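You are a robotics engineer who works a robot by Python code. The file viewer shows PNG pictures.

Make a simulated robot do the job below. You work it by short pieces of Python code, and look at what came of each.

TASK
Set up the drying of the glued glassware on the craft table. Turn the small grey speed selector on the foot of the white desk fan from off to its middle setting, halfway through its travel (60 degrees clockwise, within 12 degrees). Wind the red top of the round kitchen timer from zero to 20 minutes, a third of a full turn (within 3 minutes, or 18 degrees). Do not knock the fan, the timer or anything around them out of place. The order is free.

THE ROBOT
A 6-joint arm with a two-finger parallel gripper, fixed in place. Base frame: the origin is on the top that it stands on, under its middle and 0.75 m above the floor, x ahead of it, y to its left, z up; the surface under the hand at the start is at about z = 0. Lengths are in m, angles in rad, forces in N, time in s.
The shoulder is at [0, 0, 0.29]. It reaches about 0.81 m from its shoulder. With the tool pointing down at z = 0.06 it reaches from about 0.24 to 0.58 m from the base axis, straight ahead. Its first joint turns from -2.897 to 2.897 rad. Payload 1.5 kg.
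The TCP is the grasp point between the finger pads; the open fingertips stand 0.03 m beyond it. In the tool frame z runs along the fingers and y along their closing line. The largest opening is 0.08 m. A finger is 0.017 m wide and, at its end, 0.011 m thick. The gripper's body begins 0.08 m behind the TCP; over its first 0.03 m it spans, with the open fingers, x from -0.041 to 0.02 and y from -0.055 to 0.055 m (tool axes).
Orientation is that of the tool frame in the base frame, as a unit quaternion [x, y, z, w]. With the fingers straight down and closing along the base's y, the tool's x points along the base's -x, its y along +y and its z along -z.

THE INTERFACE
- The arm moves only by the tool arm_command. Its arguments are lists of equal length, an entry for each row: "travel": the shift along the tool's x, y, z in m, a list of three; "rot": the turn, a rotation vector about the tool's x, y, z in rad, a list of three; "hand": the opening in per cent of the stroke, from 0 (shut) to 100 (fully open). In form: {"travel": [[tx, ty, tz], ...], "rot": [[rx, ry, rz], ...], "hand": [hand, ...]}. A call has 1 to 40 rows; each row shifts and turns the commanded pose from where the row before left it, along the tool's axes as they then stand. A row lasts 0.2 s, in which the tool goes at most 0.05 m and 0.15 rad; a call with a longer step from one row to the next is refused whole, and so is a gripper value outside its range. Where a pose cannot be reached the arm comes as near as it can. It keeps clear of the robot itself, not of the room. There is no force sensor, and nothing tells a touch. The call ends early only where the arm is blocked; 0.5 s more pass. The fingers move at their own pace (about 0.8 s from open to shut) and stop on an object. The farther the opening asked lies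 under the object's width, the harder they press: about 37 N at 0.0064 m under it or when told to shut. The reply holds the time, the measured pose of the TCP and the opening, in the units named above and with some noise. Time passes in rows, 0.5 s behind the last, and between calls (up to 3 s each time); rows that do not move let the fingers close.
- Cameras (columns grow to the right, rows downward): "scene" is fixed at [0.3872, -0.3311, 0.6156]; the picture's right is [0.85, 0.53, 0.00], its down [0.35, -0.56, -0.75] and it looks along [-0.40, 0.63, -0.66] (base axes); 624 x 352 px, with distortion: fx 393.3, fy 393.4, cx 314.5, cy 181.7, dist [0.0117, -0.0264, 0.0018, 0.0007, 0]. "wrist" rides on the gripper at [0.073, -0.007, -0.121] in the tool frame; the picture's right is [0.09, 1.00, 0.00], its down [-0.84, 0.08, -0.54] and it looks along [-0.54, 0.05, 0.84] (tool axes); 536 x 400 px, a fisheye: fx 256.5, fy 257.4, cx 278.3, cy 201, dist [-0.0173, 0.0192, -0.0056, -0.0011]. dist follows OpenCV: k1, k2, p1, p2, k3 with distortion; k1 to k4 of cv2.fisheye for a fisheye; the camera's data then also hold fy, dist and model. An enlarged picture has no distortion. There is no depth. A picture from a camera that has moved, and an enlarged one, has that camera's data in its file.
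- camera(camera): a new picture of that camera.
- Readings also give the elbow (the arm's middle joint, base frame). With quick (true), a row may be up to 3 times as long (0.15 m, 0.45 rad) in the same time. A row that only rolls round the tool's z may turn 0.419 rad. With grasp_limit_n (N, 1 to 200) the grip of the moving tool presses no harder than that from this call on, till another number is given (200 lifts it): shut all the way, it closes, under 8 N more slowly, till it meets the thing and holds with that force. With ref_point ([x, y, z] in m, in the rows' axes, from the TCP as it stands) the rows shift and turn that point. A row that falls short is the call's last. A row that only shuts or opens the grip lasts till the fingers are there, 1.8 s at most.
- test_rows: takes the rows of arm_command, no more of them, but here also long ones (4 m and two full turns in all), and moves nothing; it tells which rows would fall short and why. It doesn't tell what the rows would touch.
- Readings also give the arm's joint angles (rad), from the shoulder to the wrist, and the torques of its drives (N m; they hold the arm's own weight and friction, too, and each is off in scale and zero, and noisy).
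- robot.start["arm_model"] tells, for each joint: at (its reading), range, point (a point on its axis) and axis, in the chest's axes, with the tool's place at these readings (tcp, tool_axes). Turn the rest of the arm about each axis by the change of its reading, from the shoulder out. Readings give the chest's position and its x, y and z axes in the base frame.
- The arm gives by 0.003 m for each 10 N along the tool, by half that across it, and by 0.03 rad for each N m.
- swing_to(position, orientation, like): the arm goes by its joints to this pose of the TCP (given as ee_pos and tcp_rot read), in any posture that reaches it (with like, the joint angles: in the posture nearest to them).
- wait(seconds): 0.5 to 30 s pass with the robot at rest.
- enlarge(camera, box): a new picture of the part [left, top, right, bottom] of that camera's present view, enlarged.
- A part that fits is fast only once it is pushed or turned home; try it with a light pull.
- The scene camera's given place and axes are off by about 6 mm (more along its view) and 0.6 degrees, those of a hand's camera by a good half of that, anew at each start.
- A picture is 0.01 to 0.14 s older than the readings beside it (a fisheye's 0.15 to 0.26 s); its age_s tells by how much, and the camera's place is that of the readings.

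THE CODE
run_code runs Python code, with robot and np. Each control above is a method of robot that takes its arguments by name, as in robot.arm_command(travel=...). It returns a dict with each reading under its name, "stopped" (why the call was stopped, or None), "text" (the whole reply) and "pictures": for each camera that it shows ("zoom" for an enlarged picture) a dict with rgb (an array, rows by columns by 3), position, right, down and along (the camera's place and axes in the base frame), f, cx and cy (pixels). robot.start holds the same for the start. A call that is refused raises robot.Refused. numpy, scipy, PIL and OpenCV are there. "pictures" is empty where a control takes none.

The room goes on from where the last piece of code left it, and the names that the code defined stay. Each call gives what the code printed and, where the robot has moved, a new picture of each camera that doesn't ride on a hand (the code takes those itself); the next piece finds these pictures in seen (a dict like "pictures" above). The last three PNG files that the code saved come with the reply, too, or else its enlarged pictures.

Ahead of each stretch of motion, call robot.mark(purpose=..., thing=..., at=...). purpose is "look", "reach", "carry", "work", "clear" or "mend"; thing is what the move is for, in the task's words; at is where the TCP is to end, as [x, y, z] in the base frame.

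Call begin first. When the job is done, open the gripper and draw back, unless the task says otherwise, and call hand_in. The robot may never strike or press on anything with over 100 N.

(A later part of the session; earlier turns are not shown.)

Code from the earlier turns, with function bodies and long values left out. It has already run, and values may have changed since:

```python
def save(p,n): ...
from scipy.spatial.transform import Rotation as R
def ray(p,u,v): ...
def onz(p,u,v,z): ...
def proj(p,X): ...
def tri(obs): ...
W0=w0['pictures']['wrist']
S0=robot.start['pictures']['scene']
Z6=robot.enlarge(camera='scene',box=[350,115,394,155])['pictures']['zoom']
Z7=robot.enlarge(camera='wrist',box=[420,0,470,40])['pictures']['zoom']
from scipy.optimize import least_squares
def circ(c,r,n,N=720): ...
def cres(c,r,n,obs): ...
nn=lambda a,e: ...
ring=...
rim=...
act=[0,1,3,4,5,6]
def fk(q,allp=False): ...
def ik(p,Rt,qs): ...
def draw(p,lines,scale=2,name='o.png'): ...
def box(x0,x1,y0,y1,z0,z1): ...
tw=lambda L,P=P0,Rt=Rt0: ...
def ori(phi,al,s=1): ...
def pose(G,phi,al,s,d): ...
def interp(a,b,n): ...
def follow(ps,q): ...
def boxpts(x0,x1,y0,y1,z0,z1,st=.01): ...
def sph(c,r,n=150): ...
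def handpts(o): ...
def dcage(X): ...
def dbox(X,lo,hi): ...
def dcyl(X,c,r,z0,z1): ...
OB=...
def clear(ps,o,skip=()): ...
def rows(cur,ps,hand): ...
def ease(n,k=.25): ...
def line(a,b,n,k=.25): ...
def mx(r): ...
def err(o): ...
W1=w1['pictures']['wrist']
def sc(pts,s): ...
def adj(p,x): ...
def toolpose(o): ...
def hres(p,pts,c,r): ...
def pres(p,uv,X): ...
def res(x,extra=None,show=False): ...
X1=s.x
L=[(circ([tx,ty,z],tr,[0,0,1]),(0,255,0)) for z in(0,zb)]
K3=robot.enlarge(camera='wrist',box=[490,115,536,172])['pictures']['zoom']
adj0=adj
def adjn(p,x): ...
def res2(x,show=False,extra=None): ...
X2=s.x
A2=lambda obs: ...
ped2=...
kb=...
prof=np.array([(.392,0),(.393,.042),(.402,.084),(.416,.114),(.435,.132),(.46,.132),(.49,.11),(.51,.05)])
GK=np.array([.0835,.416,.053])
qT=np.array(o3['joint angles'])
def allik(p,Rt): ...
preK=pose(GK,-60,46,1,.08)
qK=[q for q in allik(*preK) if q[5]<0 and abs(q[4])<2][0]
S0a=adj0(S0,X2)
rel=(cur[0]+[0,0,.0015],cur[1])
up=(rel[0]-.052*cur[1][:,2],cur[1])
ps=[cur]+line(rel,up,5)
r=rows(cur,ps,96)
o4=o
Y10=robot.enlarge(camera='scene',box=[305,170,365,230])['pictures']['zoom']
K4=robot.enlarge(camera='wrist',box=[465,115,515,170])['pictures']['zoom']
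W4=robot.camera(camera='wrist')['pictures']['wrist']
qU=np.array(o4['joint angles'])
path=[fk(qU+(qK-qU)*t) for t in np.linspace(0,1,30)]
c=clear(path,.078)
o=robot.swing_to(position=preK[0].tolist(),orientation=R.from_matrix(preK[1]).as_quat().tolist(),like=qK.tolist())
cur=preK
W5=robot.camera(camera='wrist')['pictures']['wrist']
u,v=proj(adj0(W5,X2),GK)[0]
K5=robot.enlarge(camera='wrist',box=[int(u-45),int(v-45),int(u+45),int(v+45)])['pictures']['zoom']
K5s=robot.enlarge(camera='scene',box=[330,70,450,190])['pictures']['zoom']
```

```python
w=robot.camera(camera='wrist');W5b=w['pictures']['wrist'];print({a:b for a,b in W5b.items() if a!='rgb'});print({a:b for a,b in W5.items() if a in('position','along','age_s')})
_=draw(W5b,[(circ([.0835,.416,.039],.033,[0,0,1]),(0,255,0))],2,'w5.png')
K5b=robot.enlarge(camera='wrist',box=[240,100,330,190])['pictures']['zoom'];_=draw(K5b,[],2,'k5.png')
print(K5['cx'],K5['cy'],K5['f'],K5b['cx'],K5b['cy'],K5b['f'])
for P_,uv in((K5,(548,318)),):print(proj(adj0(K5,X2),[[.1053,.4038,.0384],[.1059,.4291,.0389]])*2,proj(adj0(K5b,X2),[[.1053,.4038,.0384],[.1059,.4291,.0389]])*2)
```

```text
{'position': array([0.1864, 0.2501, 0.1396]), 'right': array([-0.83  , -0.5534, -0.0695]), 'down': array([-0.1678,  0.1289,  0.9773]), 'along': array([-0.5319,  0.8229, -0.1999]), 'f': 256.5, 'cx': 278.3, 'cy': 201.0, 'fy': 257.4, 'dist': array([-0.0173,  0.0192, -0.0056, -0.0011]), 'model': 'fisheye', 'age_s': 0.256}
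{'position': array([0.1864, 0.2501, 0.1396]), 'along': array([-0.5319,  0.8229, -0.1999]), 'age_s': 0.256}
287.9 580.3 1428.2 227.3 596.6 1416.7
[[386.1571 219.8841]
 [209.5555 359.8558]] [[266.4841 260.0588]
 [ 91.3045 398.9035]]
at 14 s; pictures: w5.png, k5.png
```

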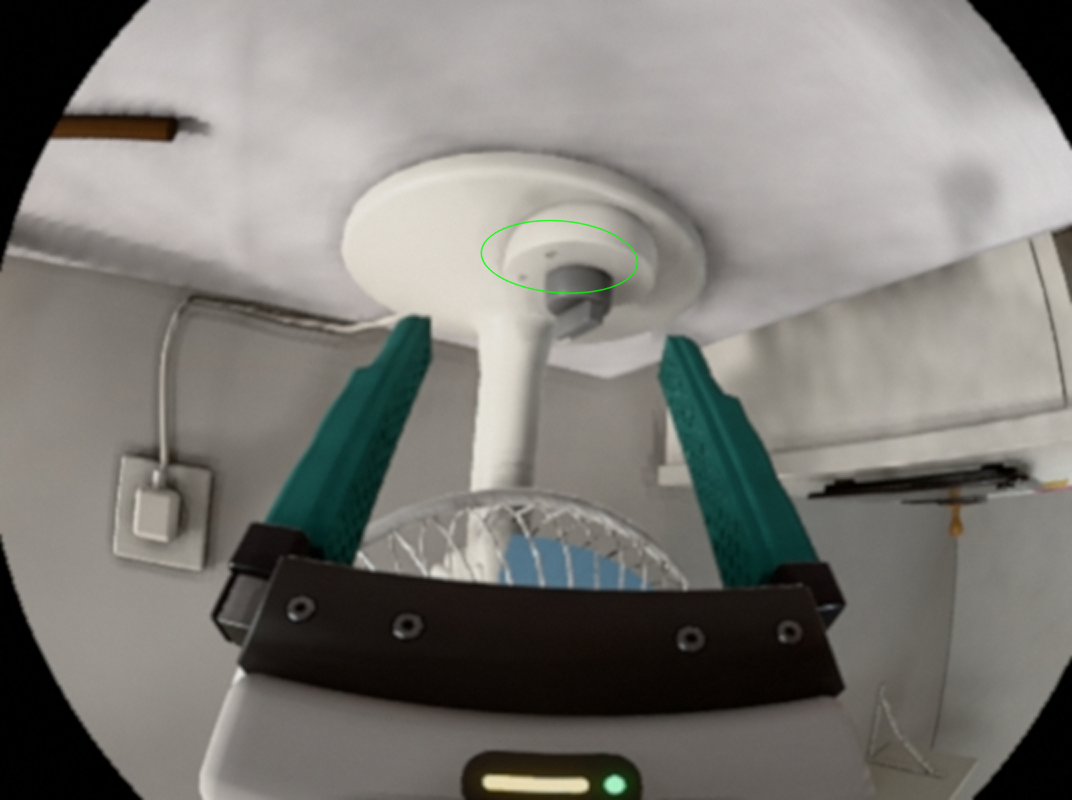

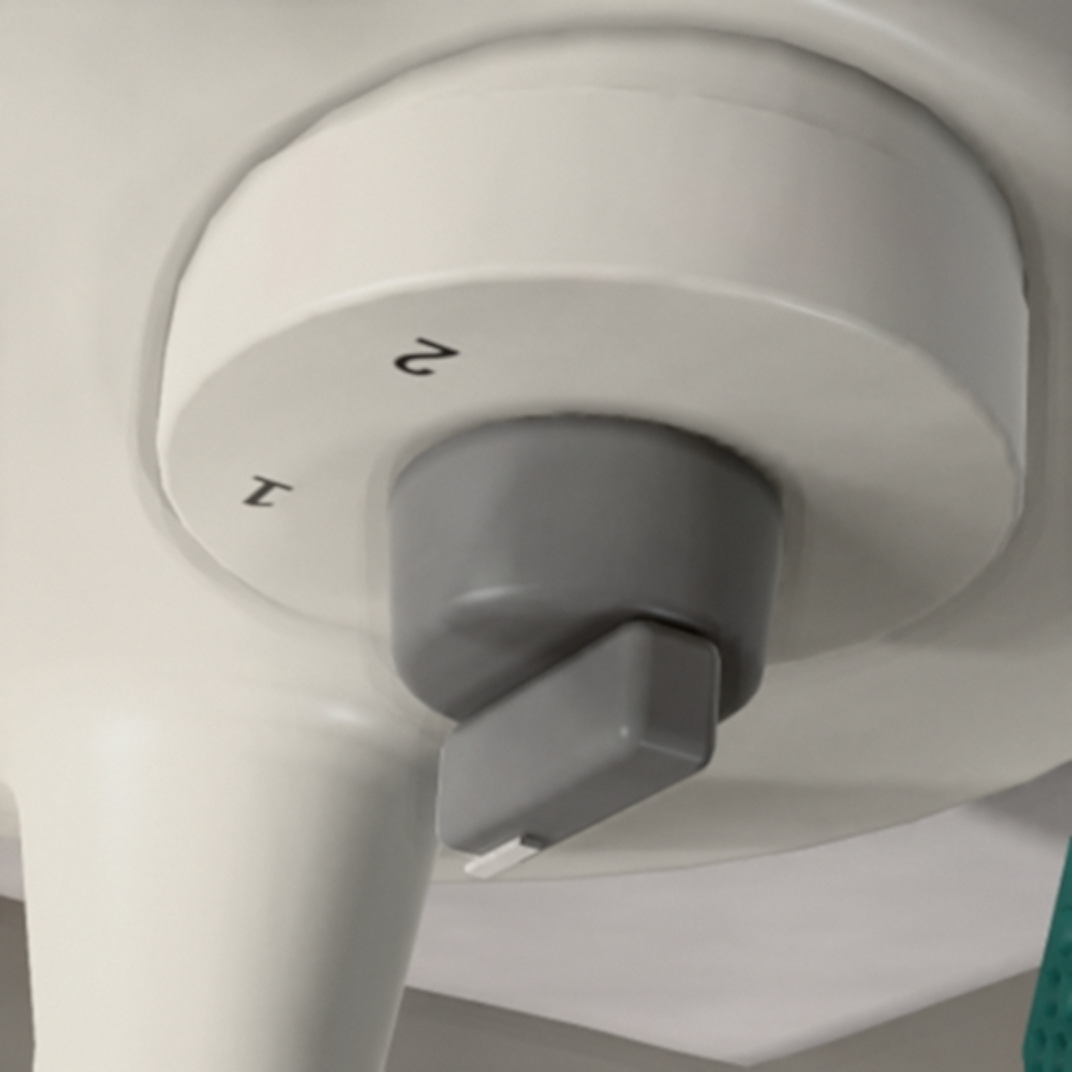

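```python
o=robot.wait(seconds=.5);print(o['text'],err(o));o6=o
W6=robot.camera(camera='wrist')['pictures']['wrist'];print({a:b for a,b in W6.items() if a in('position','along','age_s')})
_=draw(W6,[(circ([.0835,.416,.039],.033,[0,0,1]),(0,255,0))],2,'w6.png')
K6=robot.enlarge(camera='wrist',box=[240,100,330,190])['pictures']['zoom'];_=draw(K6,[],2,'k6.png')
K6s=robot.enlarge(camera='scene',box=[350,110,410,170])['pictures']['zoom'];_=draw(K6s,[],2,'k6s.png')
```

```text
time_s: 14.9
ee_pos: [0.1135, 0.3658, 0.1081]
tcp_rot: [0.797, -0.46, -0.339, -0.195]
opening: 0.0768
joint angles: [-0.862, 0.579, 0.0, 2.274, -1.295, -0.871, 0.632]
joint torques: [0.02, -6.6, 0.12, -1.98, 0.19, -0.53, -0.01]
elbow: [0.1237, 0.1454, 0.5258]
chest position: [0.0001, -0.0011, 0.2888]
chest axes: [[1.0, 0.0, 0.0], [0.0, 1.0, 0.0], [0.0, 0.0, 1.0]] (array([ 0.0012, -0.0004, -0.0005]), array([0.0002, 0.0013, 0.0007]))
{'position': array([0.1878, 0.2505, 0.1402]), 'along': array([-0.5335,  0.8233, -0.194 ]), 'age_s': 0.234}
at 15 s; pictures: scene, w6.png, k6.png, k6s.png
```

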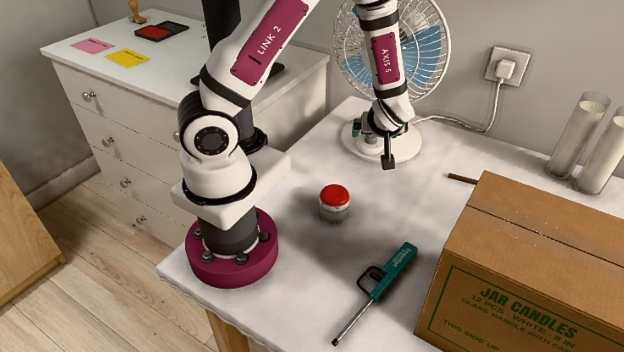

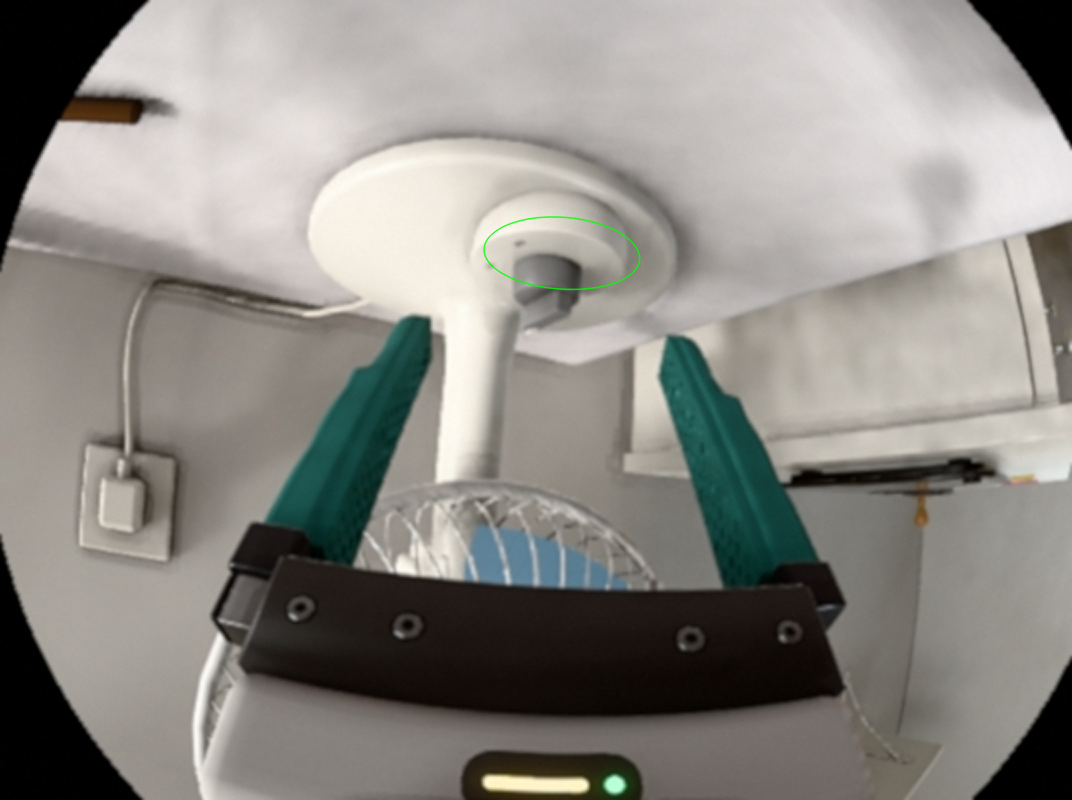

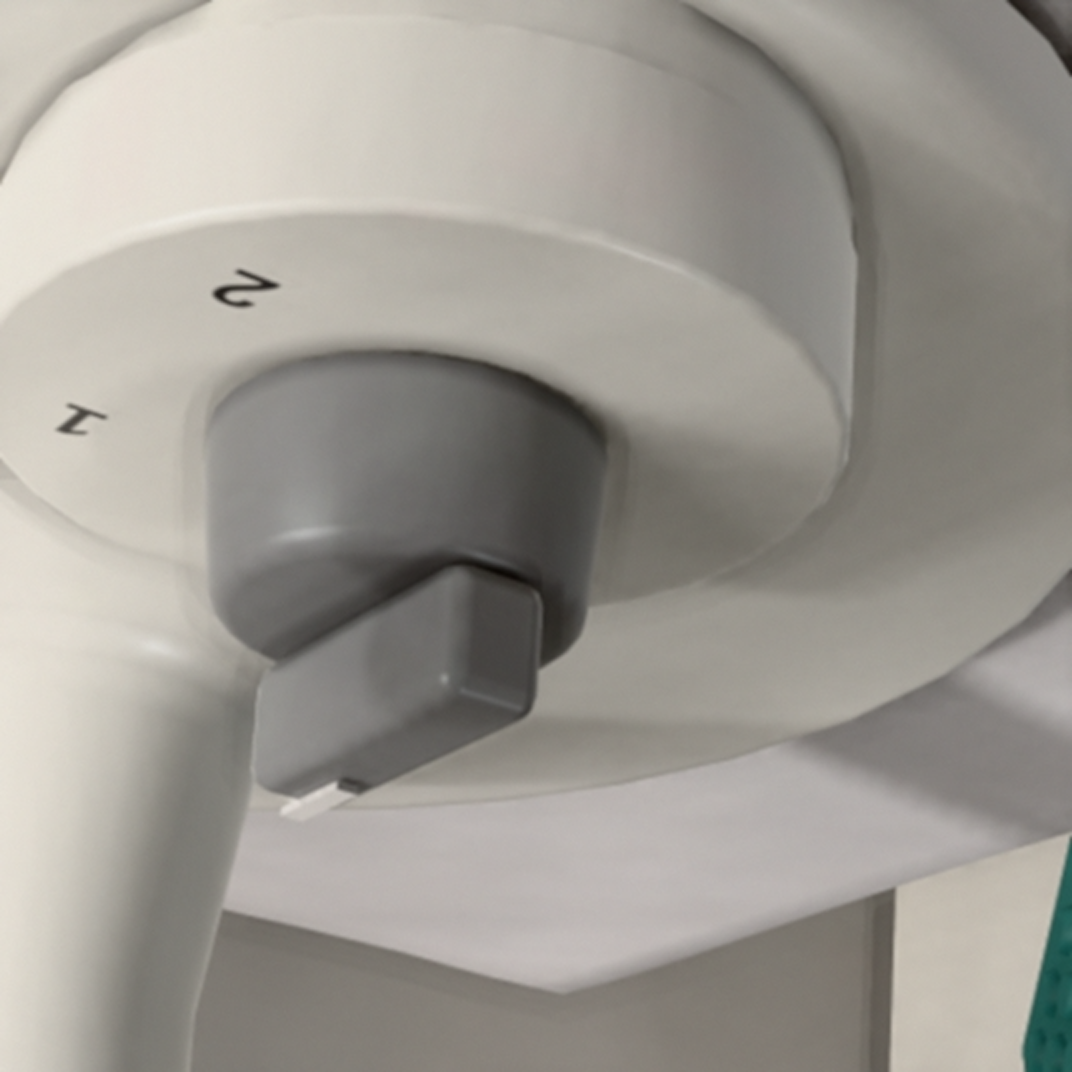

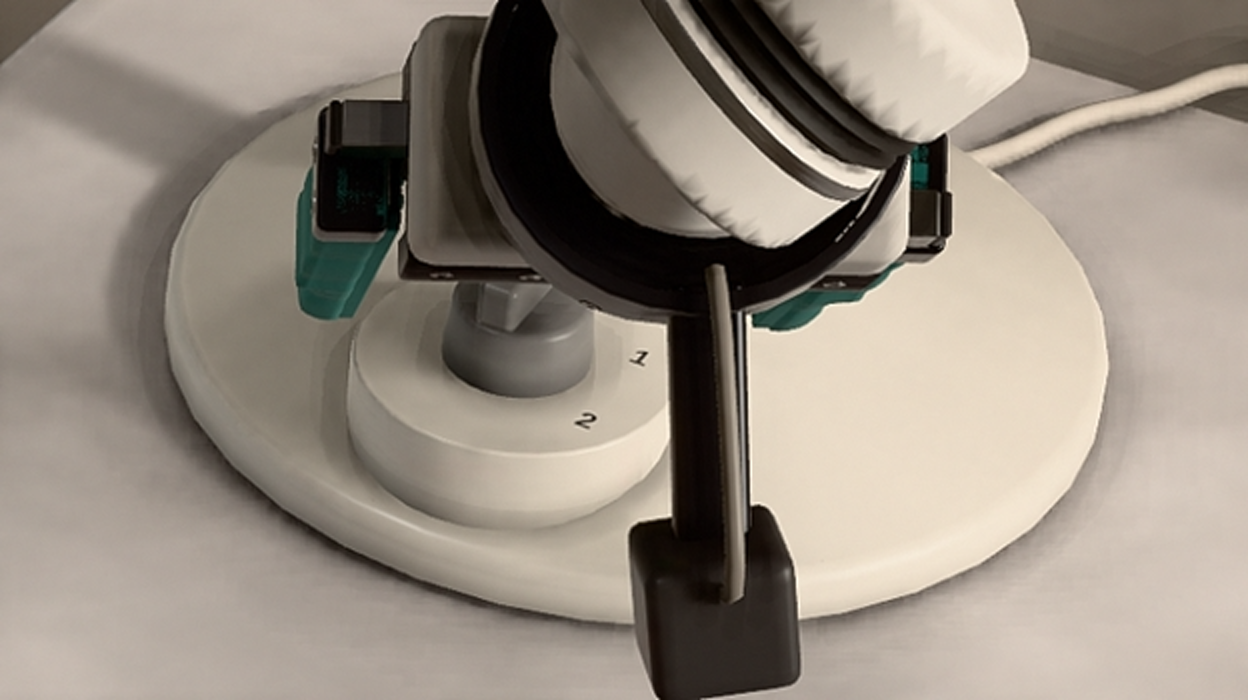

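```python
WP=[W0['position'],W1['position'],K3['position'],K6['position'],K4['position']]
s2=lambda u,v:sc([(u,v)],2)[0]
KO={'ptrnear':[(Z6,(320,133)),(Z7,(333,216)),(K3,s2(1001,545)),(K6,s2(351,791)),(K4,s2(825,244))],
    '1':[(Z6,(393,224)),(Z7,(199,400)),(K3,s2(515,780)),(K6,s2(80,420)),(K4,s2(485,506))],
    '2':[(Z6,(352,271)),(Z7,(99,384)),(K3,s2(251,790)),(K6,s2(245,289)),(K4,s2(227,526))],
    'ptrfar':[(Z6,(333,119)),(Z7,(375,219)),(K6,s2(290,817)),(K4,s2(922,237))]}
s=least_squares(res2,np.r_[X2,np.zeros(12)],x_scale=.003);X3=s.x;res2(X3,True);print(X3[:6],X3[6:12],X3[12:22]);print(X3[22:].reshape(-1,6))
KP={}
for n,ob in KO.items():KP[n],e=tri([(adjn(p,X3),*uv) for p,uv in ob]);print(n,KP[n],np.round(e,4))
A3=lambda obs:[(adjn(p,X3),pts) for p,pts in obs]
ped3=ped2+[(K6,sc([(20,305),(120,245),(240,213),(370,208),(500,220),(620,248),(740,305),(815,375),(840,440),(820,505),(740,570),(640,600),(60,520),(130,555)],2))]
kb3=kb+[(K6,sc([(215,412),(260,375),(330,353),(400,351),(480,363),(550,388),(600,430)],2))]
for nm,ob in(('ped',ped3),('knob bottom',kb3)):
    s=least_squares(lambda x:np.concatenate([hres(p,pts,x[:3],x[3]) for p,pts in A3(ob)]),[.08,.42,.035,.03]);print(nm,s.x,np.abs(s.fun).max())
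    if nm=='ped':PED=s.x
    else:KB=s.x
rim3=rim+[(W6,sc([(375,508),(420,487),(480,480),(540,490),(600,522),(650,572),(215,650),(197,720)],2))]
for o_ in (ring,rim3):
    s=least_squares(lambda x:cres(x[:3],x[3],nn(x[4],x[5]),A3(o_)),[.085,.43,.265,.1,-1.55,0.02],diff_step=1e-3);print(s.x,np.degrees(s.x[4:]),np.abs(s.fun).max())
c=(PED[:2]+KB[:2])/2
for n in KP:print(n,np.degrees(np.arctan2(*(KP[n][:2]-c)[::-1])).round(1),np.linalg.norm(KP[n][:2]-c).round(4))
Lk=[(circ([*c,z],r_,[0,0,1]),(0,255,0)) for z,r_ in((PED[2],PED[3]),(PED[2],KB[3]),(PED[2]+.016,.0145))]
_=draw(adjn(K6,X3),Lk,1.5,'a.png');_=draw(adjn(K3,X3),Lk,1.5,'b.png');_=draw(adjn(Z6,X3),Lk,1.5,'c.png')
```

```text
{'prior': 0.73, 'nz': 1.39, 'fw': 1.29, 'fs1': 0.67, 'fs0': 0.73, 'tz': 0.28, 'base': 0.42, 'tim': 0.29, 'rr': 1.15, 'knob': 0.63}
[-0.0037  0.0033  0.0104 -0.0004  0.0081 -0.0036] [ 0.0028 -0.0017 -0.0037 -0.0017 -0.0026  0.0017] [0.0081 0.0297 0.1109 0.1898 0.0313 0.0351 0.05   0.0849 0.0436 0.0307]
[[-0.0003 -0.0001 -0.0002 -0.0018  0.0013 -0.002 ]
 [ 0.0007  0.      0.      0.0002 -0.0026 -0.0004]
 [-0.0017  0.0006  0.0006  0.004   0.0033  0.0069]
 [-0.0003 -0.0006 -0.0003 -0.0017  0.0002  0.0012]
 [ 0.0012 -0.0001 -0.0001 -0.0008 -0.0038 -0.0046]]
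ptrnear [0.0832 0.4248 0.0672] [0.0001 0.0001 0.0004 0.0002 0.0004]
1 [0.1057 0.4315 0.0411] [0.     0.0002 0.0003 0.0002 0.0002]
2 [0.1052 0.4061 0.0406] [0.0002 0.0001 0.0001 0.0003 0.0001]
ptrfar [0.0829 0.4341 0.0666] [0.0001 0.0002 0.0002 0.0001]
ped [0.0835 0.4192 0.0405 0.0334] 0.003049447352992521
knob bottom [0.0832 0.4193 0.041  0.0157] 0.0017517193018918766
[ 0.081   0.4106  0.2645  0.0842 -1.5769  0.0093] [-90.3491   0.5318] 0.002005014620214491
[ 0.0824  0.4464  0.2652  0.1319 -1.5529  0.0315] [-88.9733   1.8048] 0.004203091997515856
ptrnear 91.4 0.0056
1 28.9 0.0255
2 -31.1 0.0255
ptrfar 91.7 0.0149
at 15 s; pictures: a.png, b.png, c.png
```

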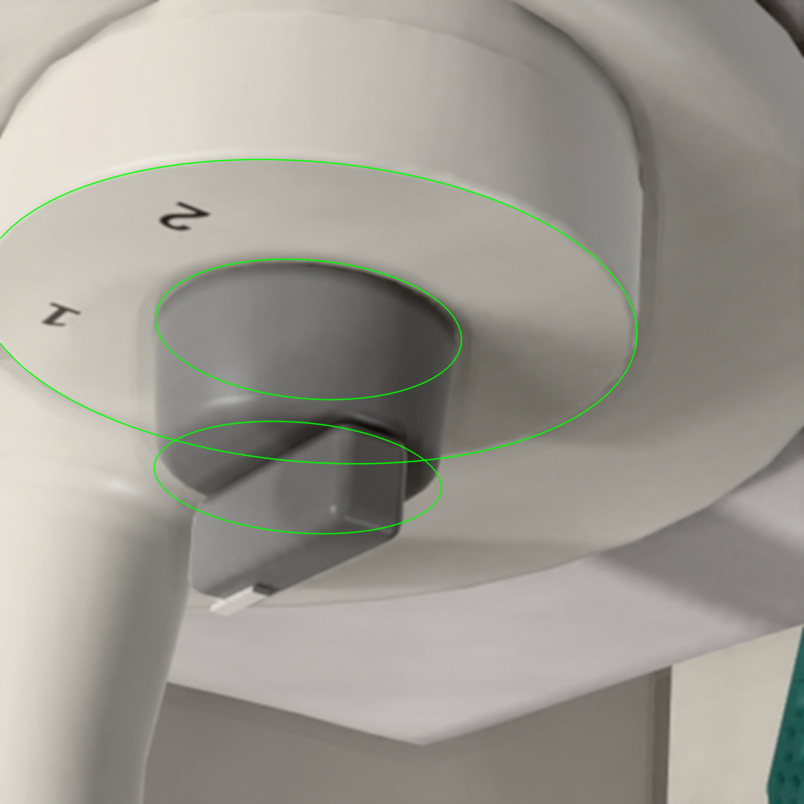

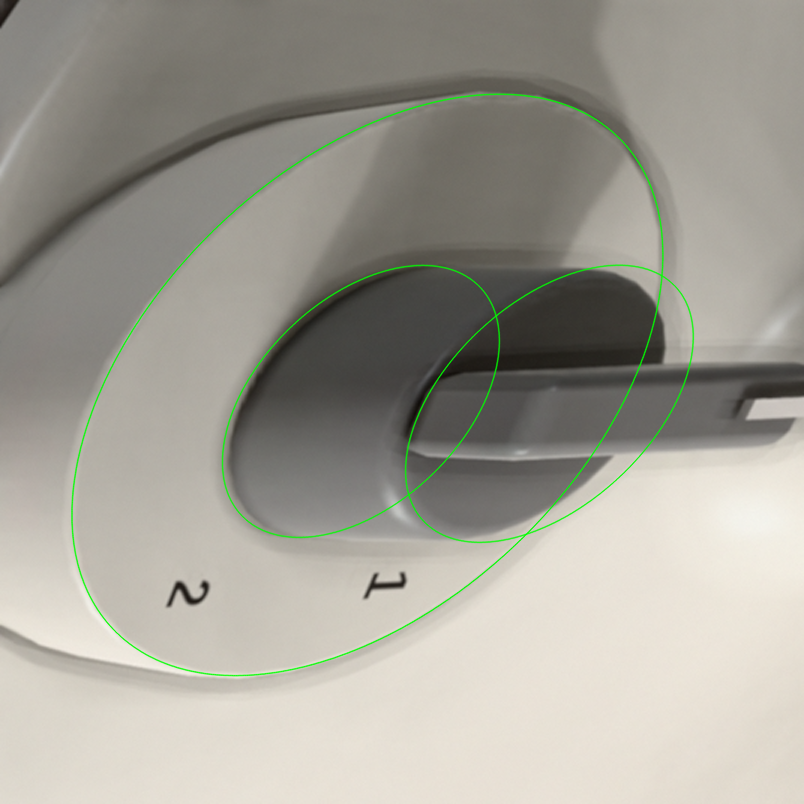

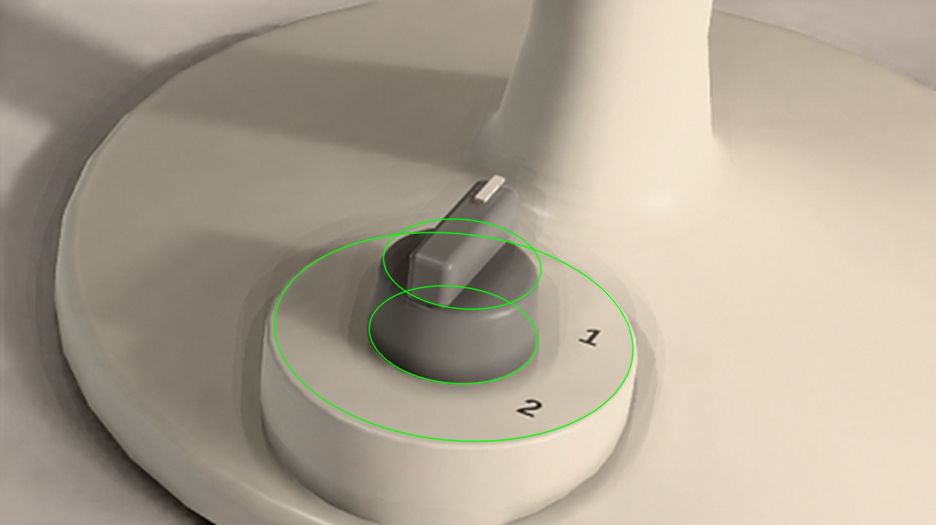

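```python
GK=np.array([.0833,.4192,.0547])
grK=pose(GK,-60,46,1,.0244);B=line(cur,grK,6)
C=[pose(GK,-60-60*t,46,1,.0244) for t in ease(12)]
print(clear(B+C,.05,[('knob','fing')]))
t=robot.test_rows(**rows(cur,B+C,60));print(t['text'],mx(rows(cur,B+C,60)))
assert 'every row is in reach' in t['text']
r=rows(cur,B+[grK,grK],[85,75,66,60,58,58,58,0])
robot.mark(purpose='reach',thing='speed selector of the desk fan',at=grK[0].tolist())
o=robot.arm_command(**r,grasp_limit_n=20);cur=grK;print(o['text'],o['stopped'],err(o));o7=o
K7=robot.enlarge(camera='wrist',box=[220,115,330,225])['pictures']['zoom'];_=draw(adj0(K7,X3),Lk[:1],2,'k7.png')
K7s=robot.enlarge(camera='scene',box=[350,110,410,170])['pictures']['zoom'];_=draw(adj0(K7s,X3),Lk[:1],2,'k7s.png')
```

```text
{'cage': (0.022, 'body'), 'timer': (0.031, 'cam'), 'table': (0.045, 'fing'), 'foot': (0.02, 'fing')}
every row is in reach (np.float64(0.012), np.float64(0.111))
time_s: 17.6
ee_pos: [0.0914, 0.405, 0.0707]
tcp_rot: [0.798, -0.46, -0.339, -0.193]
opening: 0.0291
joint angles: [-0.991, 0.733, 0.0, 2.175, -1.126, -0.84, 0.546]
joint torques: [-0.01, -7.82, 0.05, -1.74, 0.16, -0.43, 0.01]
elbow: [0.1236, 0.1861, 0.4939]
joints allow a turn about the tool's z of: [2.443, -3.491]
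chest position: [0.0001, -0.0011, 0.2888]
chest axes: [[1.0, 0.0, 0.0], [0.0, 1.0, 0.0], [0.0, 0.0, 1.0]] None (array([-0.0007,  0.001 , -0.0009]), array([-0.0034,  0.0025,  0.003 ]))
at 18 s; pictures: scene, k7.png, k7s.png
```

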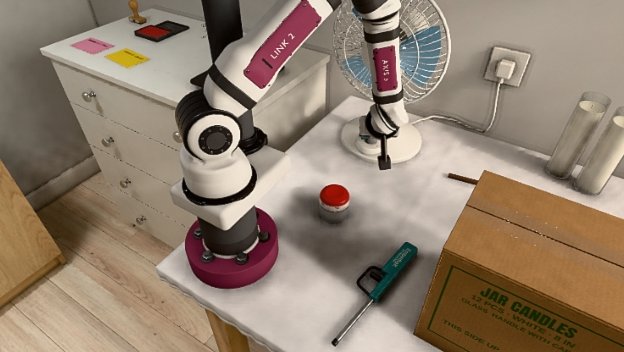

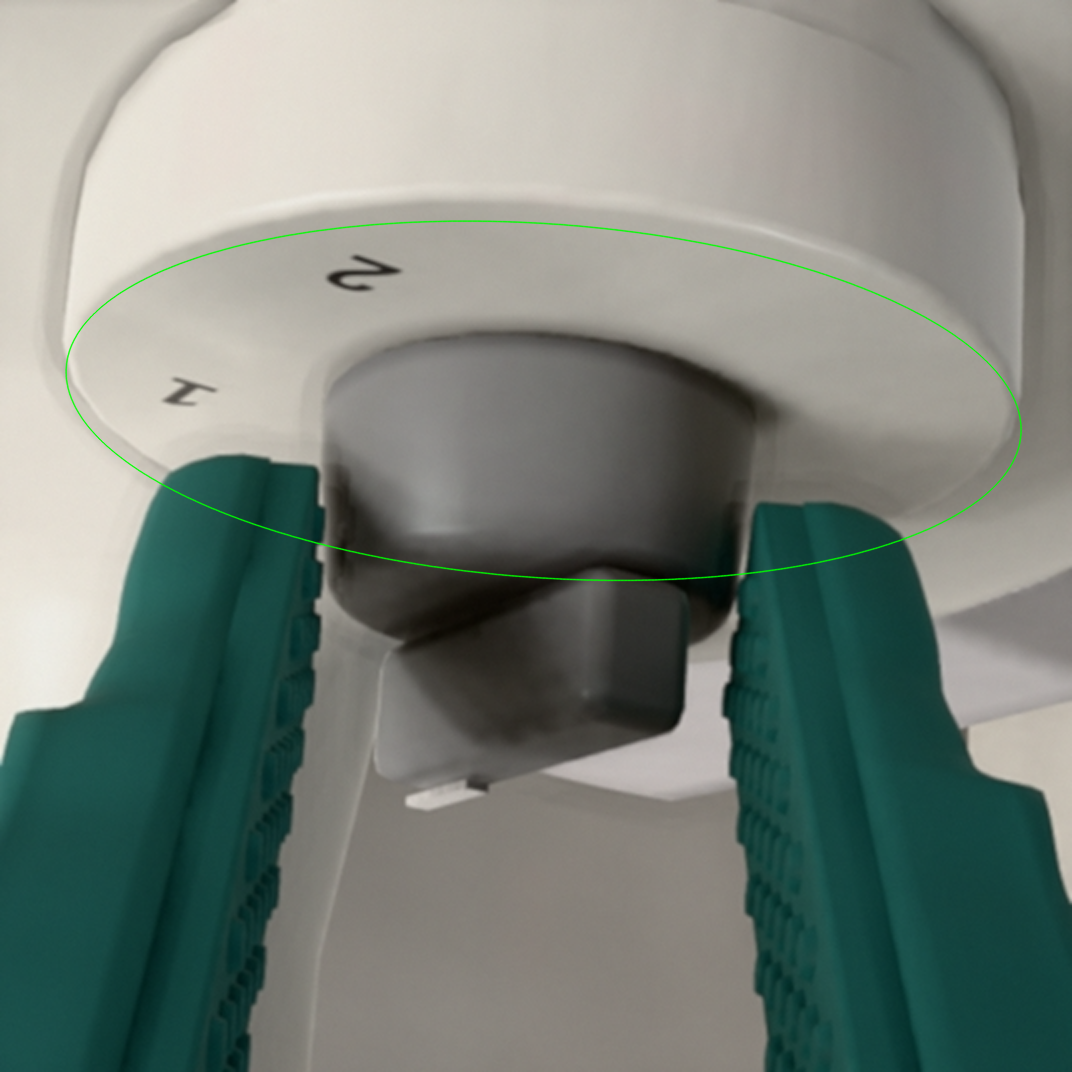

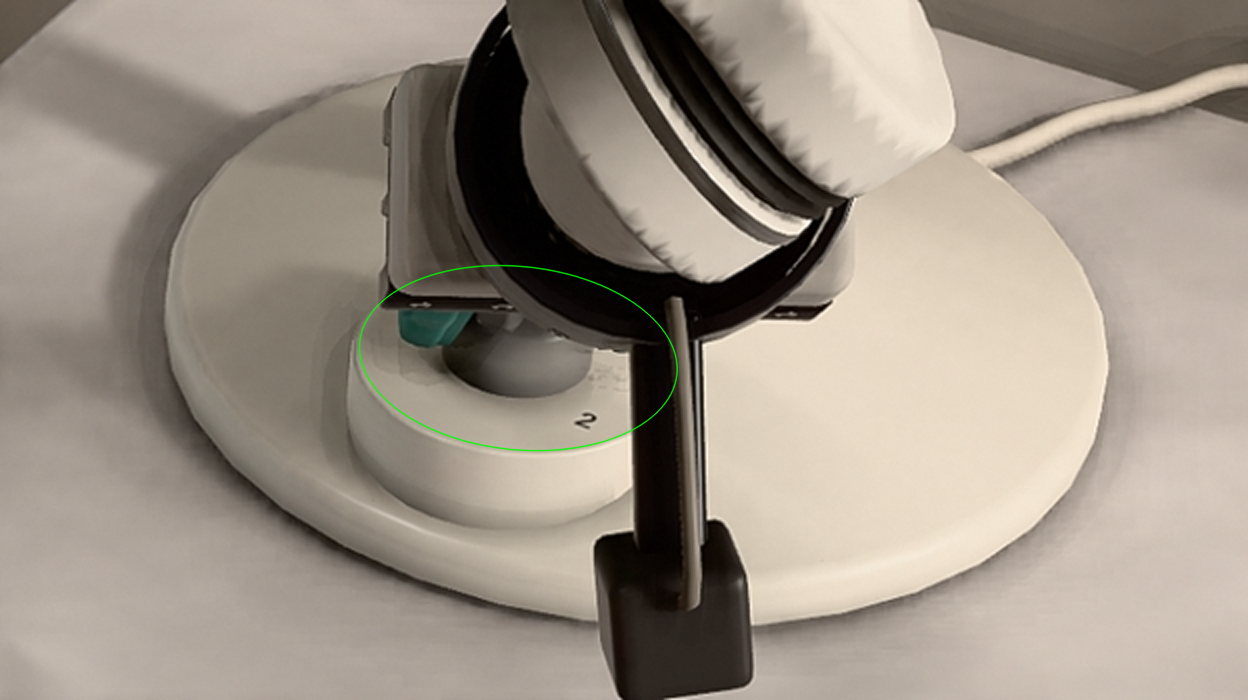

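```python
C=[pose(GK,-60-60.5*t,46,1,.0244) for t in ease(13)]
r=rows(cur,C,0);print(mx(r))
robot.mark(purpose='work',thing='speed selector of the desk fan',at=C[-1][0].tolist())
o=robot.arm_command(**r);cur=C[-1];print(o['text'],o['stopped'],err(o));o8=o
K8=robot.enlarge(camera='wrist',box=[220,115,330,225])['pictures']['zoom'];_=draw(adj0(K8,X3),Lk[:1],2,'k8.png')
K8s=robot.enlarge(camera='scene',box=[350,115,394,155])['pictures']['zoom'];_=draw(K8s,[],2,'k8s.png')
W8=robot.camera(camera='wrist')['pictures']['wrist'];_=draw(W8,[],2,'w8.png')
```

```text
(np.float64(0.0018), np.float64(0.103))
time_s: 20.7
ee_pos: [0.0695, 0.4013, 0.0763]
tcp_rot: [-0.458, 0.8, 0.196, 0.335]
opening: 0.0209
joint angles: [-1.611, 0.654, 0.0, 2.398, 0.831, -0.841, 0.159]
joint torques: [5.45, -3.41, -0.02, -3.62, 1.21, -0.69, -0.03]
elbow: [-0.007, 0.2052, 0.5106]
joints allow a turn about the tool's z of: [2.793, -3.142]
chest position: [0.0001, -0.0012, 0.2888]
chest axes: [[1.0, 0.0, 0.0], [0.0, 1.0, 0.0002], [0.0, -0.0002, 1.0]] None (array([-0.0049, -0.0028,  0.0047]), array([-0.0016,  0.0088,  0.0043]))
at 22 s; pictures: scene, k8.png, k8s.png, w8.png
```

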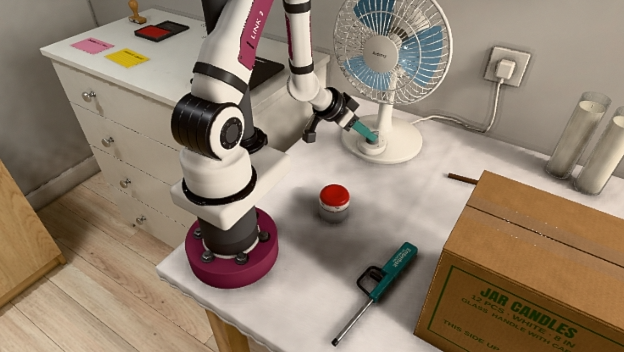

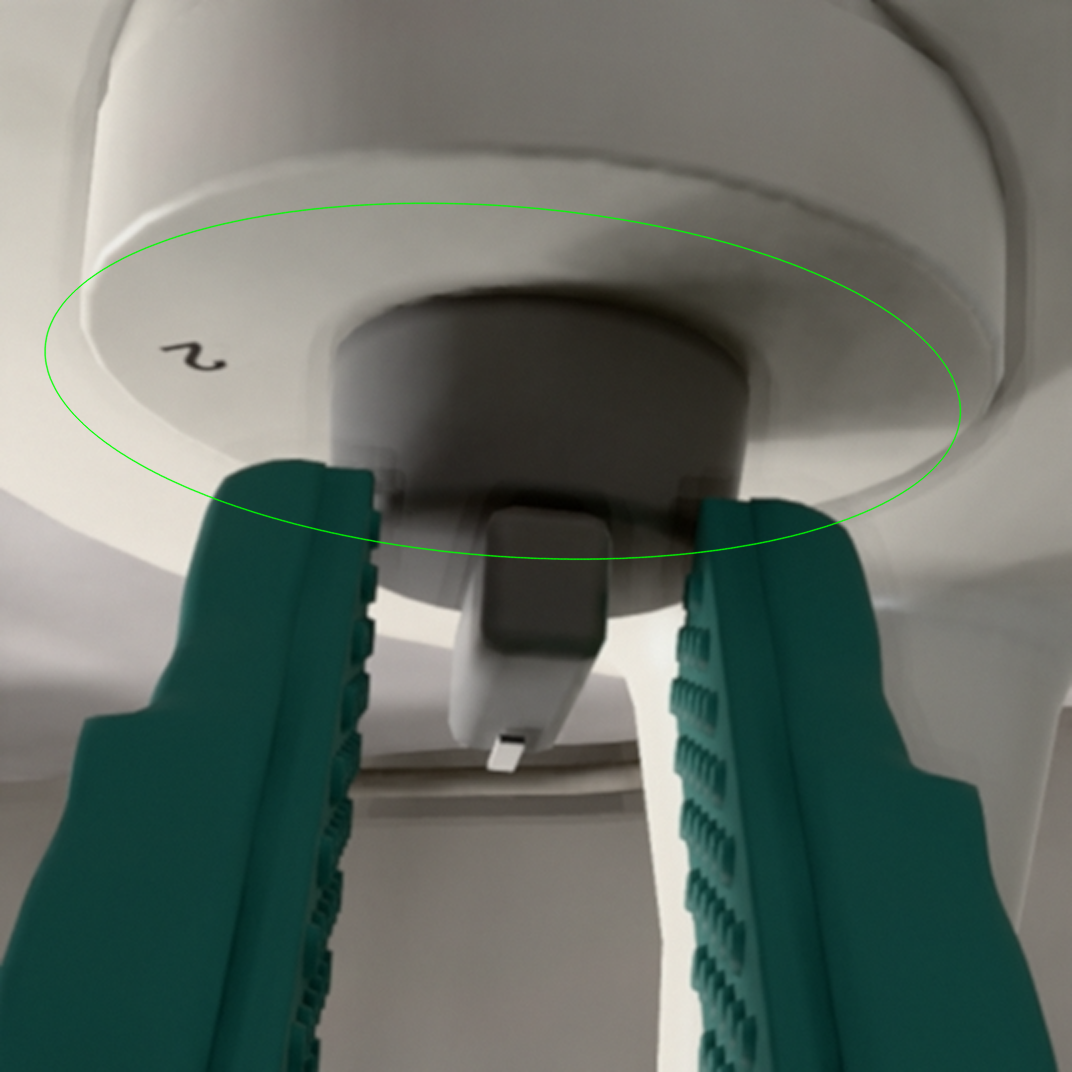

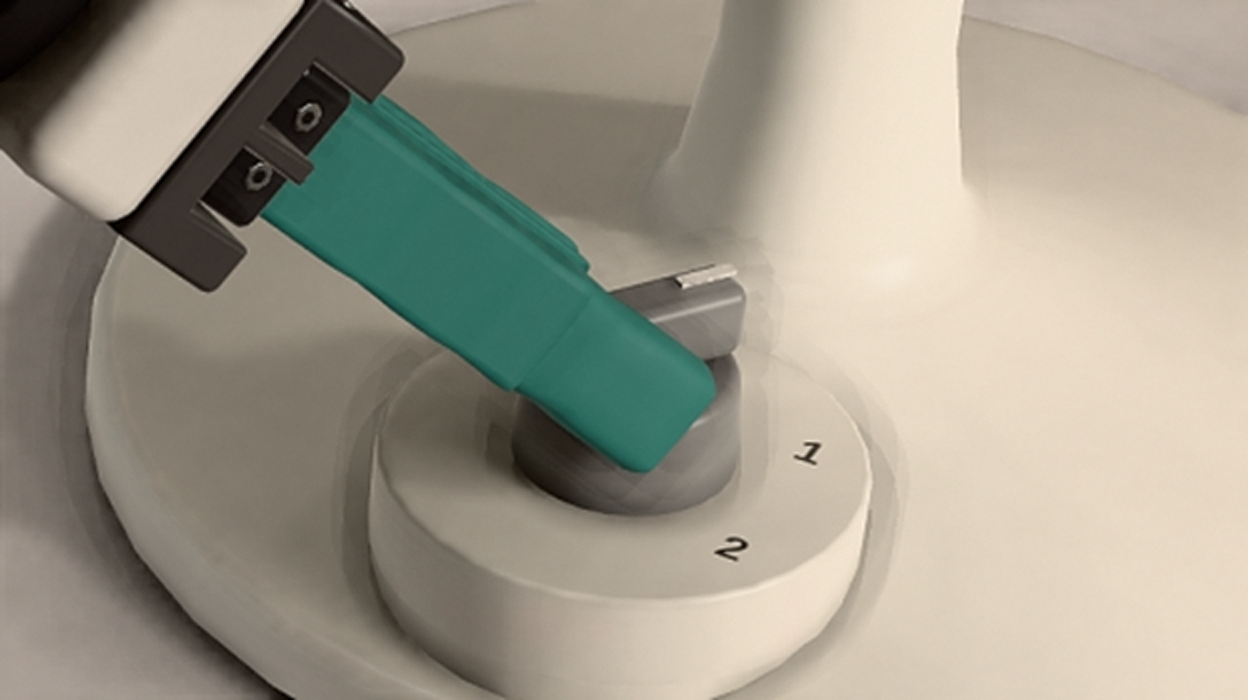

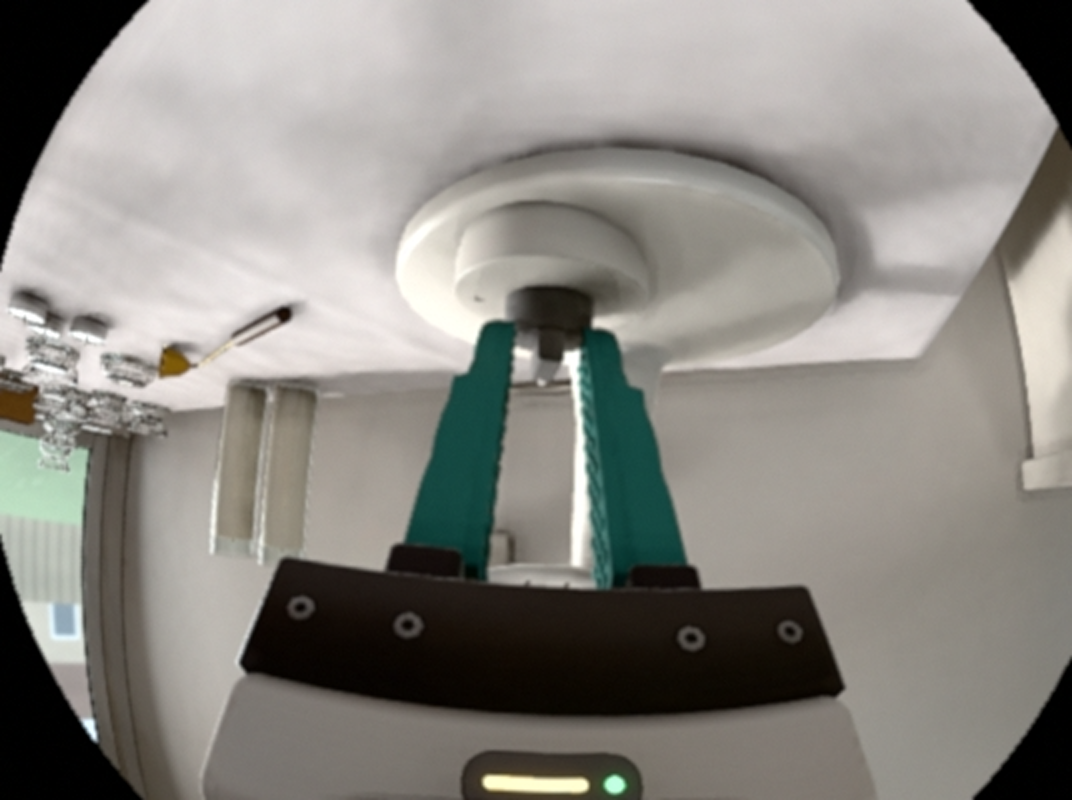

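```python
S8=adj0(K8s,X3);Z6a=adj0(Z6,X3)
def ang(a,b):return np.degrees(np.arctan2(b[1]-a[1],b[0]-a[0])).round(1)
def scene_state(S,one,two,pn,pf):
    p1=onz(S,*one,.041);p2=onz(S,*two,.041);a=onz(S,*pn,.067);b=onz(S,*pf,.067)
    m=(p1+p2)/2;d=(p1-p2)/np.linalg.norm(p1-p2);c=m+.0221*np.array([-d[1],d[0],0])
    print('1',p1,'2',p2,'centre',c,'mark dir',ang(a,b),'far from centre',ang(c,b),'1 from centre',ang(c,p1));return c
c0=scene_state(Z6a,(393,224),(352,271),(320,133),(333,119))
c8=scene_state(S8,s2(808,452),s2(731,548),s2(679,280),s2(735,268));print('shift',c8-c0)
print('dresser corner',tri([(adj0(S0,X3),329,56),(adjn(W6,X3),*s2(624,473))]))
def handpts(o):
    f=np.r_[boxpts(-.0085,.0085,o/2,o/2+.011,0,.03,.005),boxpts(-.011,.011,o/2,o/2+.016,-.08,0)]
    yb=max(.045,o/2+.016)
    return {'fing':np.r_[f,f*[1,-1,1]],'body':np.r_[boxpts(-.02,.02,-yb,yb,-.115,-.08),boxpts(-.043,-.02,-.025,.025,-.13,-.08)],
     'ring':np.concatenate([circ([0,0,z],.04,[0,0,1],24) for z in(-.115,-.135,-.158)]),
     'cam':np.r_[sph([.08,-.007,-.132],.024),boxpts(.03,.08,-.012,.005,-.162,-.135)],'wrist':sph([0,0,-.225],.05)}
prof[:,0]+=.003;pr=np.concatenate([np.linspace(prof[i],prof[i+1],12) for i in range(len(prof)-1)]);CG=np.array([.085,.264])
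def barpose(c,phi,al,zc,fw=.003):
    Rt=ori(phi,al,1);h=np.array([np.cos(np.radians(phi)),np.sin(np.radians(phi)),0])
    corner=np.array([c[0],c[1],zc])-fw*h
    return corner-Rt@np.array([.0082,0,.03]),Rt
for al in(50,55,58,62):
    ps=[barpose([.0865,.421],ph,al,.0565) for ph in np.linspace(-124,-154,7)]
    b,e=follow(ps,np.array(o8['joint angles']));print(al,clear(ps,.04,[('knob','fing')]),b[0][act].round(2),b[-1][act].round(2),fk(b[-1],True)[[3,5]])
```

```text
1 [0.1056 0.4316 0.041 ] 2 [0.1054 0.4052 0.041 ] centre [0.0834 0.4186 0.041 ] mark dir 89.6 far from centre 91.2 1 from centre 30.4
1 [0.1085 0.4325 0.041 ] 2 [0.109  0.4061 0.041 ] centre [0.0867 0.4188 0.041 ] mark dir 52.4 far from centre 60.0 1 from centre 32.0
shift [0.0033 0.0002 0.    ]
dresser corner (array([-0.1831,  0.6703,  0.1009]), [np.float64(0.002355572953392967), np.float64(0.0023555729533928363)])
50 {'cage': (-0.004, 'body'), 'table': (0.056, 'fing'), 'foot': (0.031, 'fing')} [-1.64  0.68  2.37  0.96 -0.94  0.17] [-1.81  0.78  2.04  1.9  -0.99 -0.17] [[-0.0539  0.2239  0.4822]
 [-0.0817  0.339   0.2266]]
55 {'cage': (0.005, 'body'), 'table': (0.056, 'fing'), 'foot': (0.031, 'fing')} [-1.67  0.74  2.39  1.   -1.12  0.3 ] [-1.85  0.83  2.04  1.89 -1.1  -0.05] [[-0.0654  0.2307  0.4703]
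 [-0.0944  0.3328  0.2094]]
58 {'cage': (0.01, 'body'), 'table': (0.056, 'fing'), 'foot': (0.031, 'fing')} [-1.69  0.79  2.4   1.04 -1.23  0.37] [-1.87  0.86  2.03  1.89 -1.17  0.02] [[-0.0722  0.2348  0.4622]
 [-0.1013  0.3294  0.1985]]
62 {'cage': (0.018, 'body'), 'table': (0.045, 'cam'), 'foot': (0.031, 'fing')} [-1.72  0.85  2.4   1.1  -1.38  0.47] [-1.9   0.91  2.02  1.91 -1.26  0.1 ] [[-0.0811  0.2403  0.4503]
 [-0.1097  0.3253  0.1834]]
at 22 s; pictures: none, as the robot has not moved
```

```python
cK=np.array([.0866,.4194])
relax=(np.array(o8['ee_pos']),cur[1])
tgt=barpose(cK,-123,60,.0572)
ps=[relax]+line(relax,tgt,5)
r=rows(cur,ps,[48,48,48,48,45,42]);print(mx(r),clear(ps,.04,[('knob','fing')]))
t=robot.test_rows(**r);print(t['text']);assert 'every row is in reach' in t['text']
robot.mark(purpose='mend',thing='speed selector of the desk fan',at=tgt[0].tolist())
o=robot.arm_command(**r);cur=tgt;print(o['text'],o['stopped'],err(o));o9=o
K9=robot.enlarge(camera='wrist',box=[220,115,330,225])['pictures']['zoom'];_=draw(K9,[],2,'k9.png')
K9s=robot.enlarge(camera='scene',box=[350,115,394,155])['pictures']['zoom'];_=draw(K9s,[],2,'k9s.png')
K9t=robot.enlarge(camera='scene',box=[280,60,430,175])['pictures']['zoom'];_=draw(K9t,[],2,'k9t.png')
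```

```text
(np.float64(0.0073), np.float64(0.063)) {'cage': (0.026, 'body'), 'table': (0.049, 'fing'), 'foot': (0.024, 'fing')}
every row is in reach
time_s: 25.7
ee_pos: [0.0754, 0.4041, 0.0801]
tcp_rot: [-0.414, 0.761, 0.237, 0.439]
opening: 0.0341
joint angles: [-1.696, 0.812, 0.0, 2.421, 1.038, -1.312, 0.431]
joint torques: [-0.26, -7.01, 0.02, -0.67, 0.08, -0.67, 0.01]
elbow: [-0.03, 0.2361, 0.4736]
joints allow a turn about the tool's z of: [2.443, -3.316]
chest position: [0.0001, -0.0011, 0.2888]
chest axes: [[1.0, 0.0, 0.0], [0.0, 1.0, 0.0], [0.0, 0.0, 1.0]] None (array([-0.0009,  0.0005,  0.0008]), array([-0.0034, -0.0011,  0.    ]))
at 26 s; pictures: scene, k9.png, k9s.png, k9t.png
```

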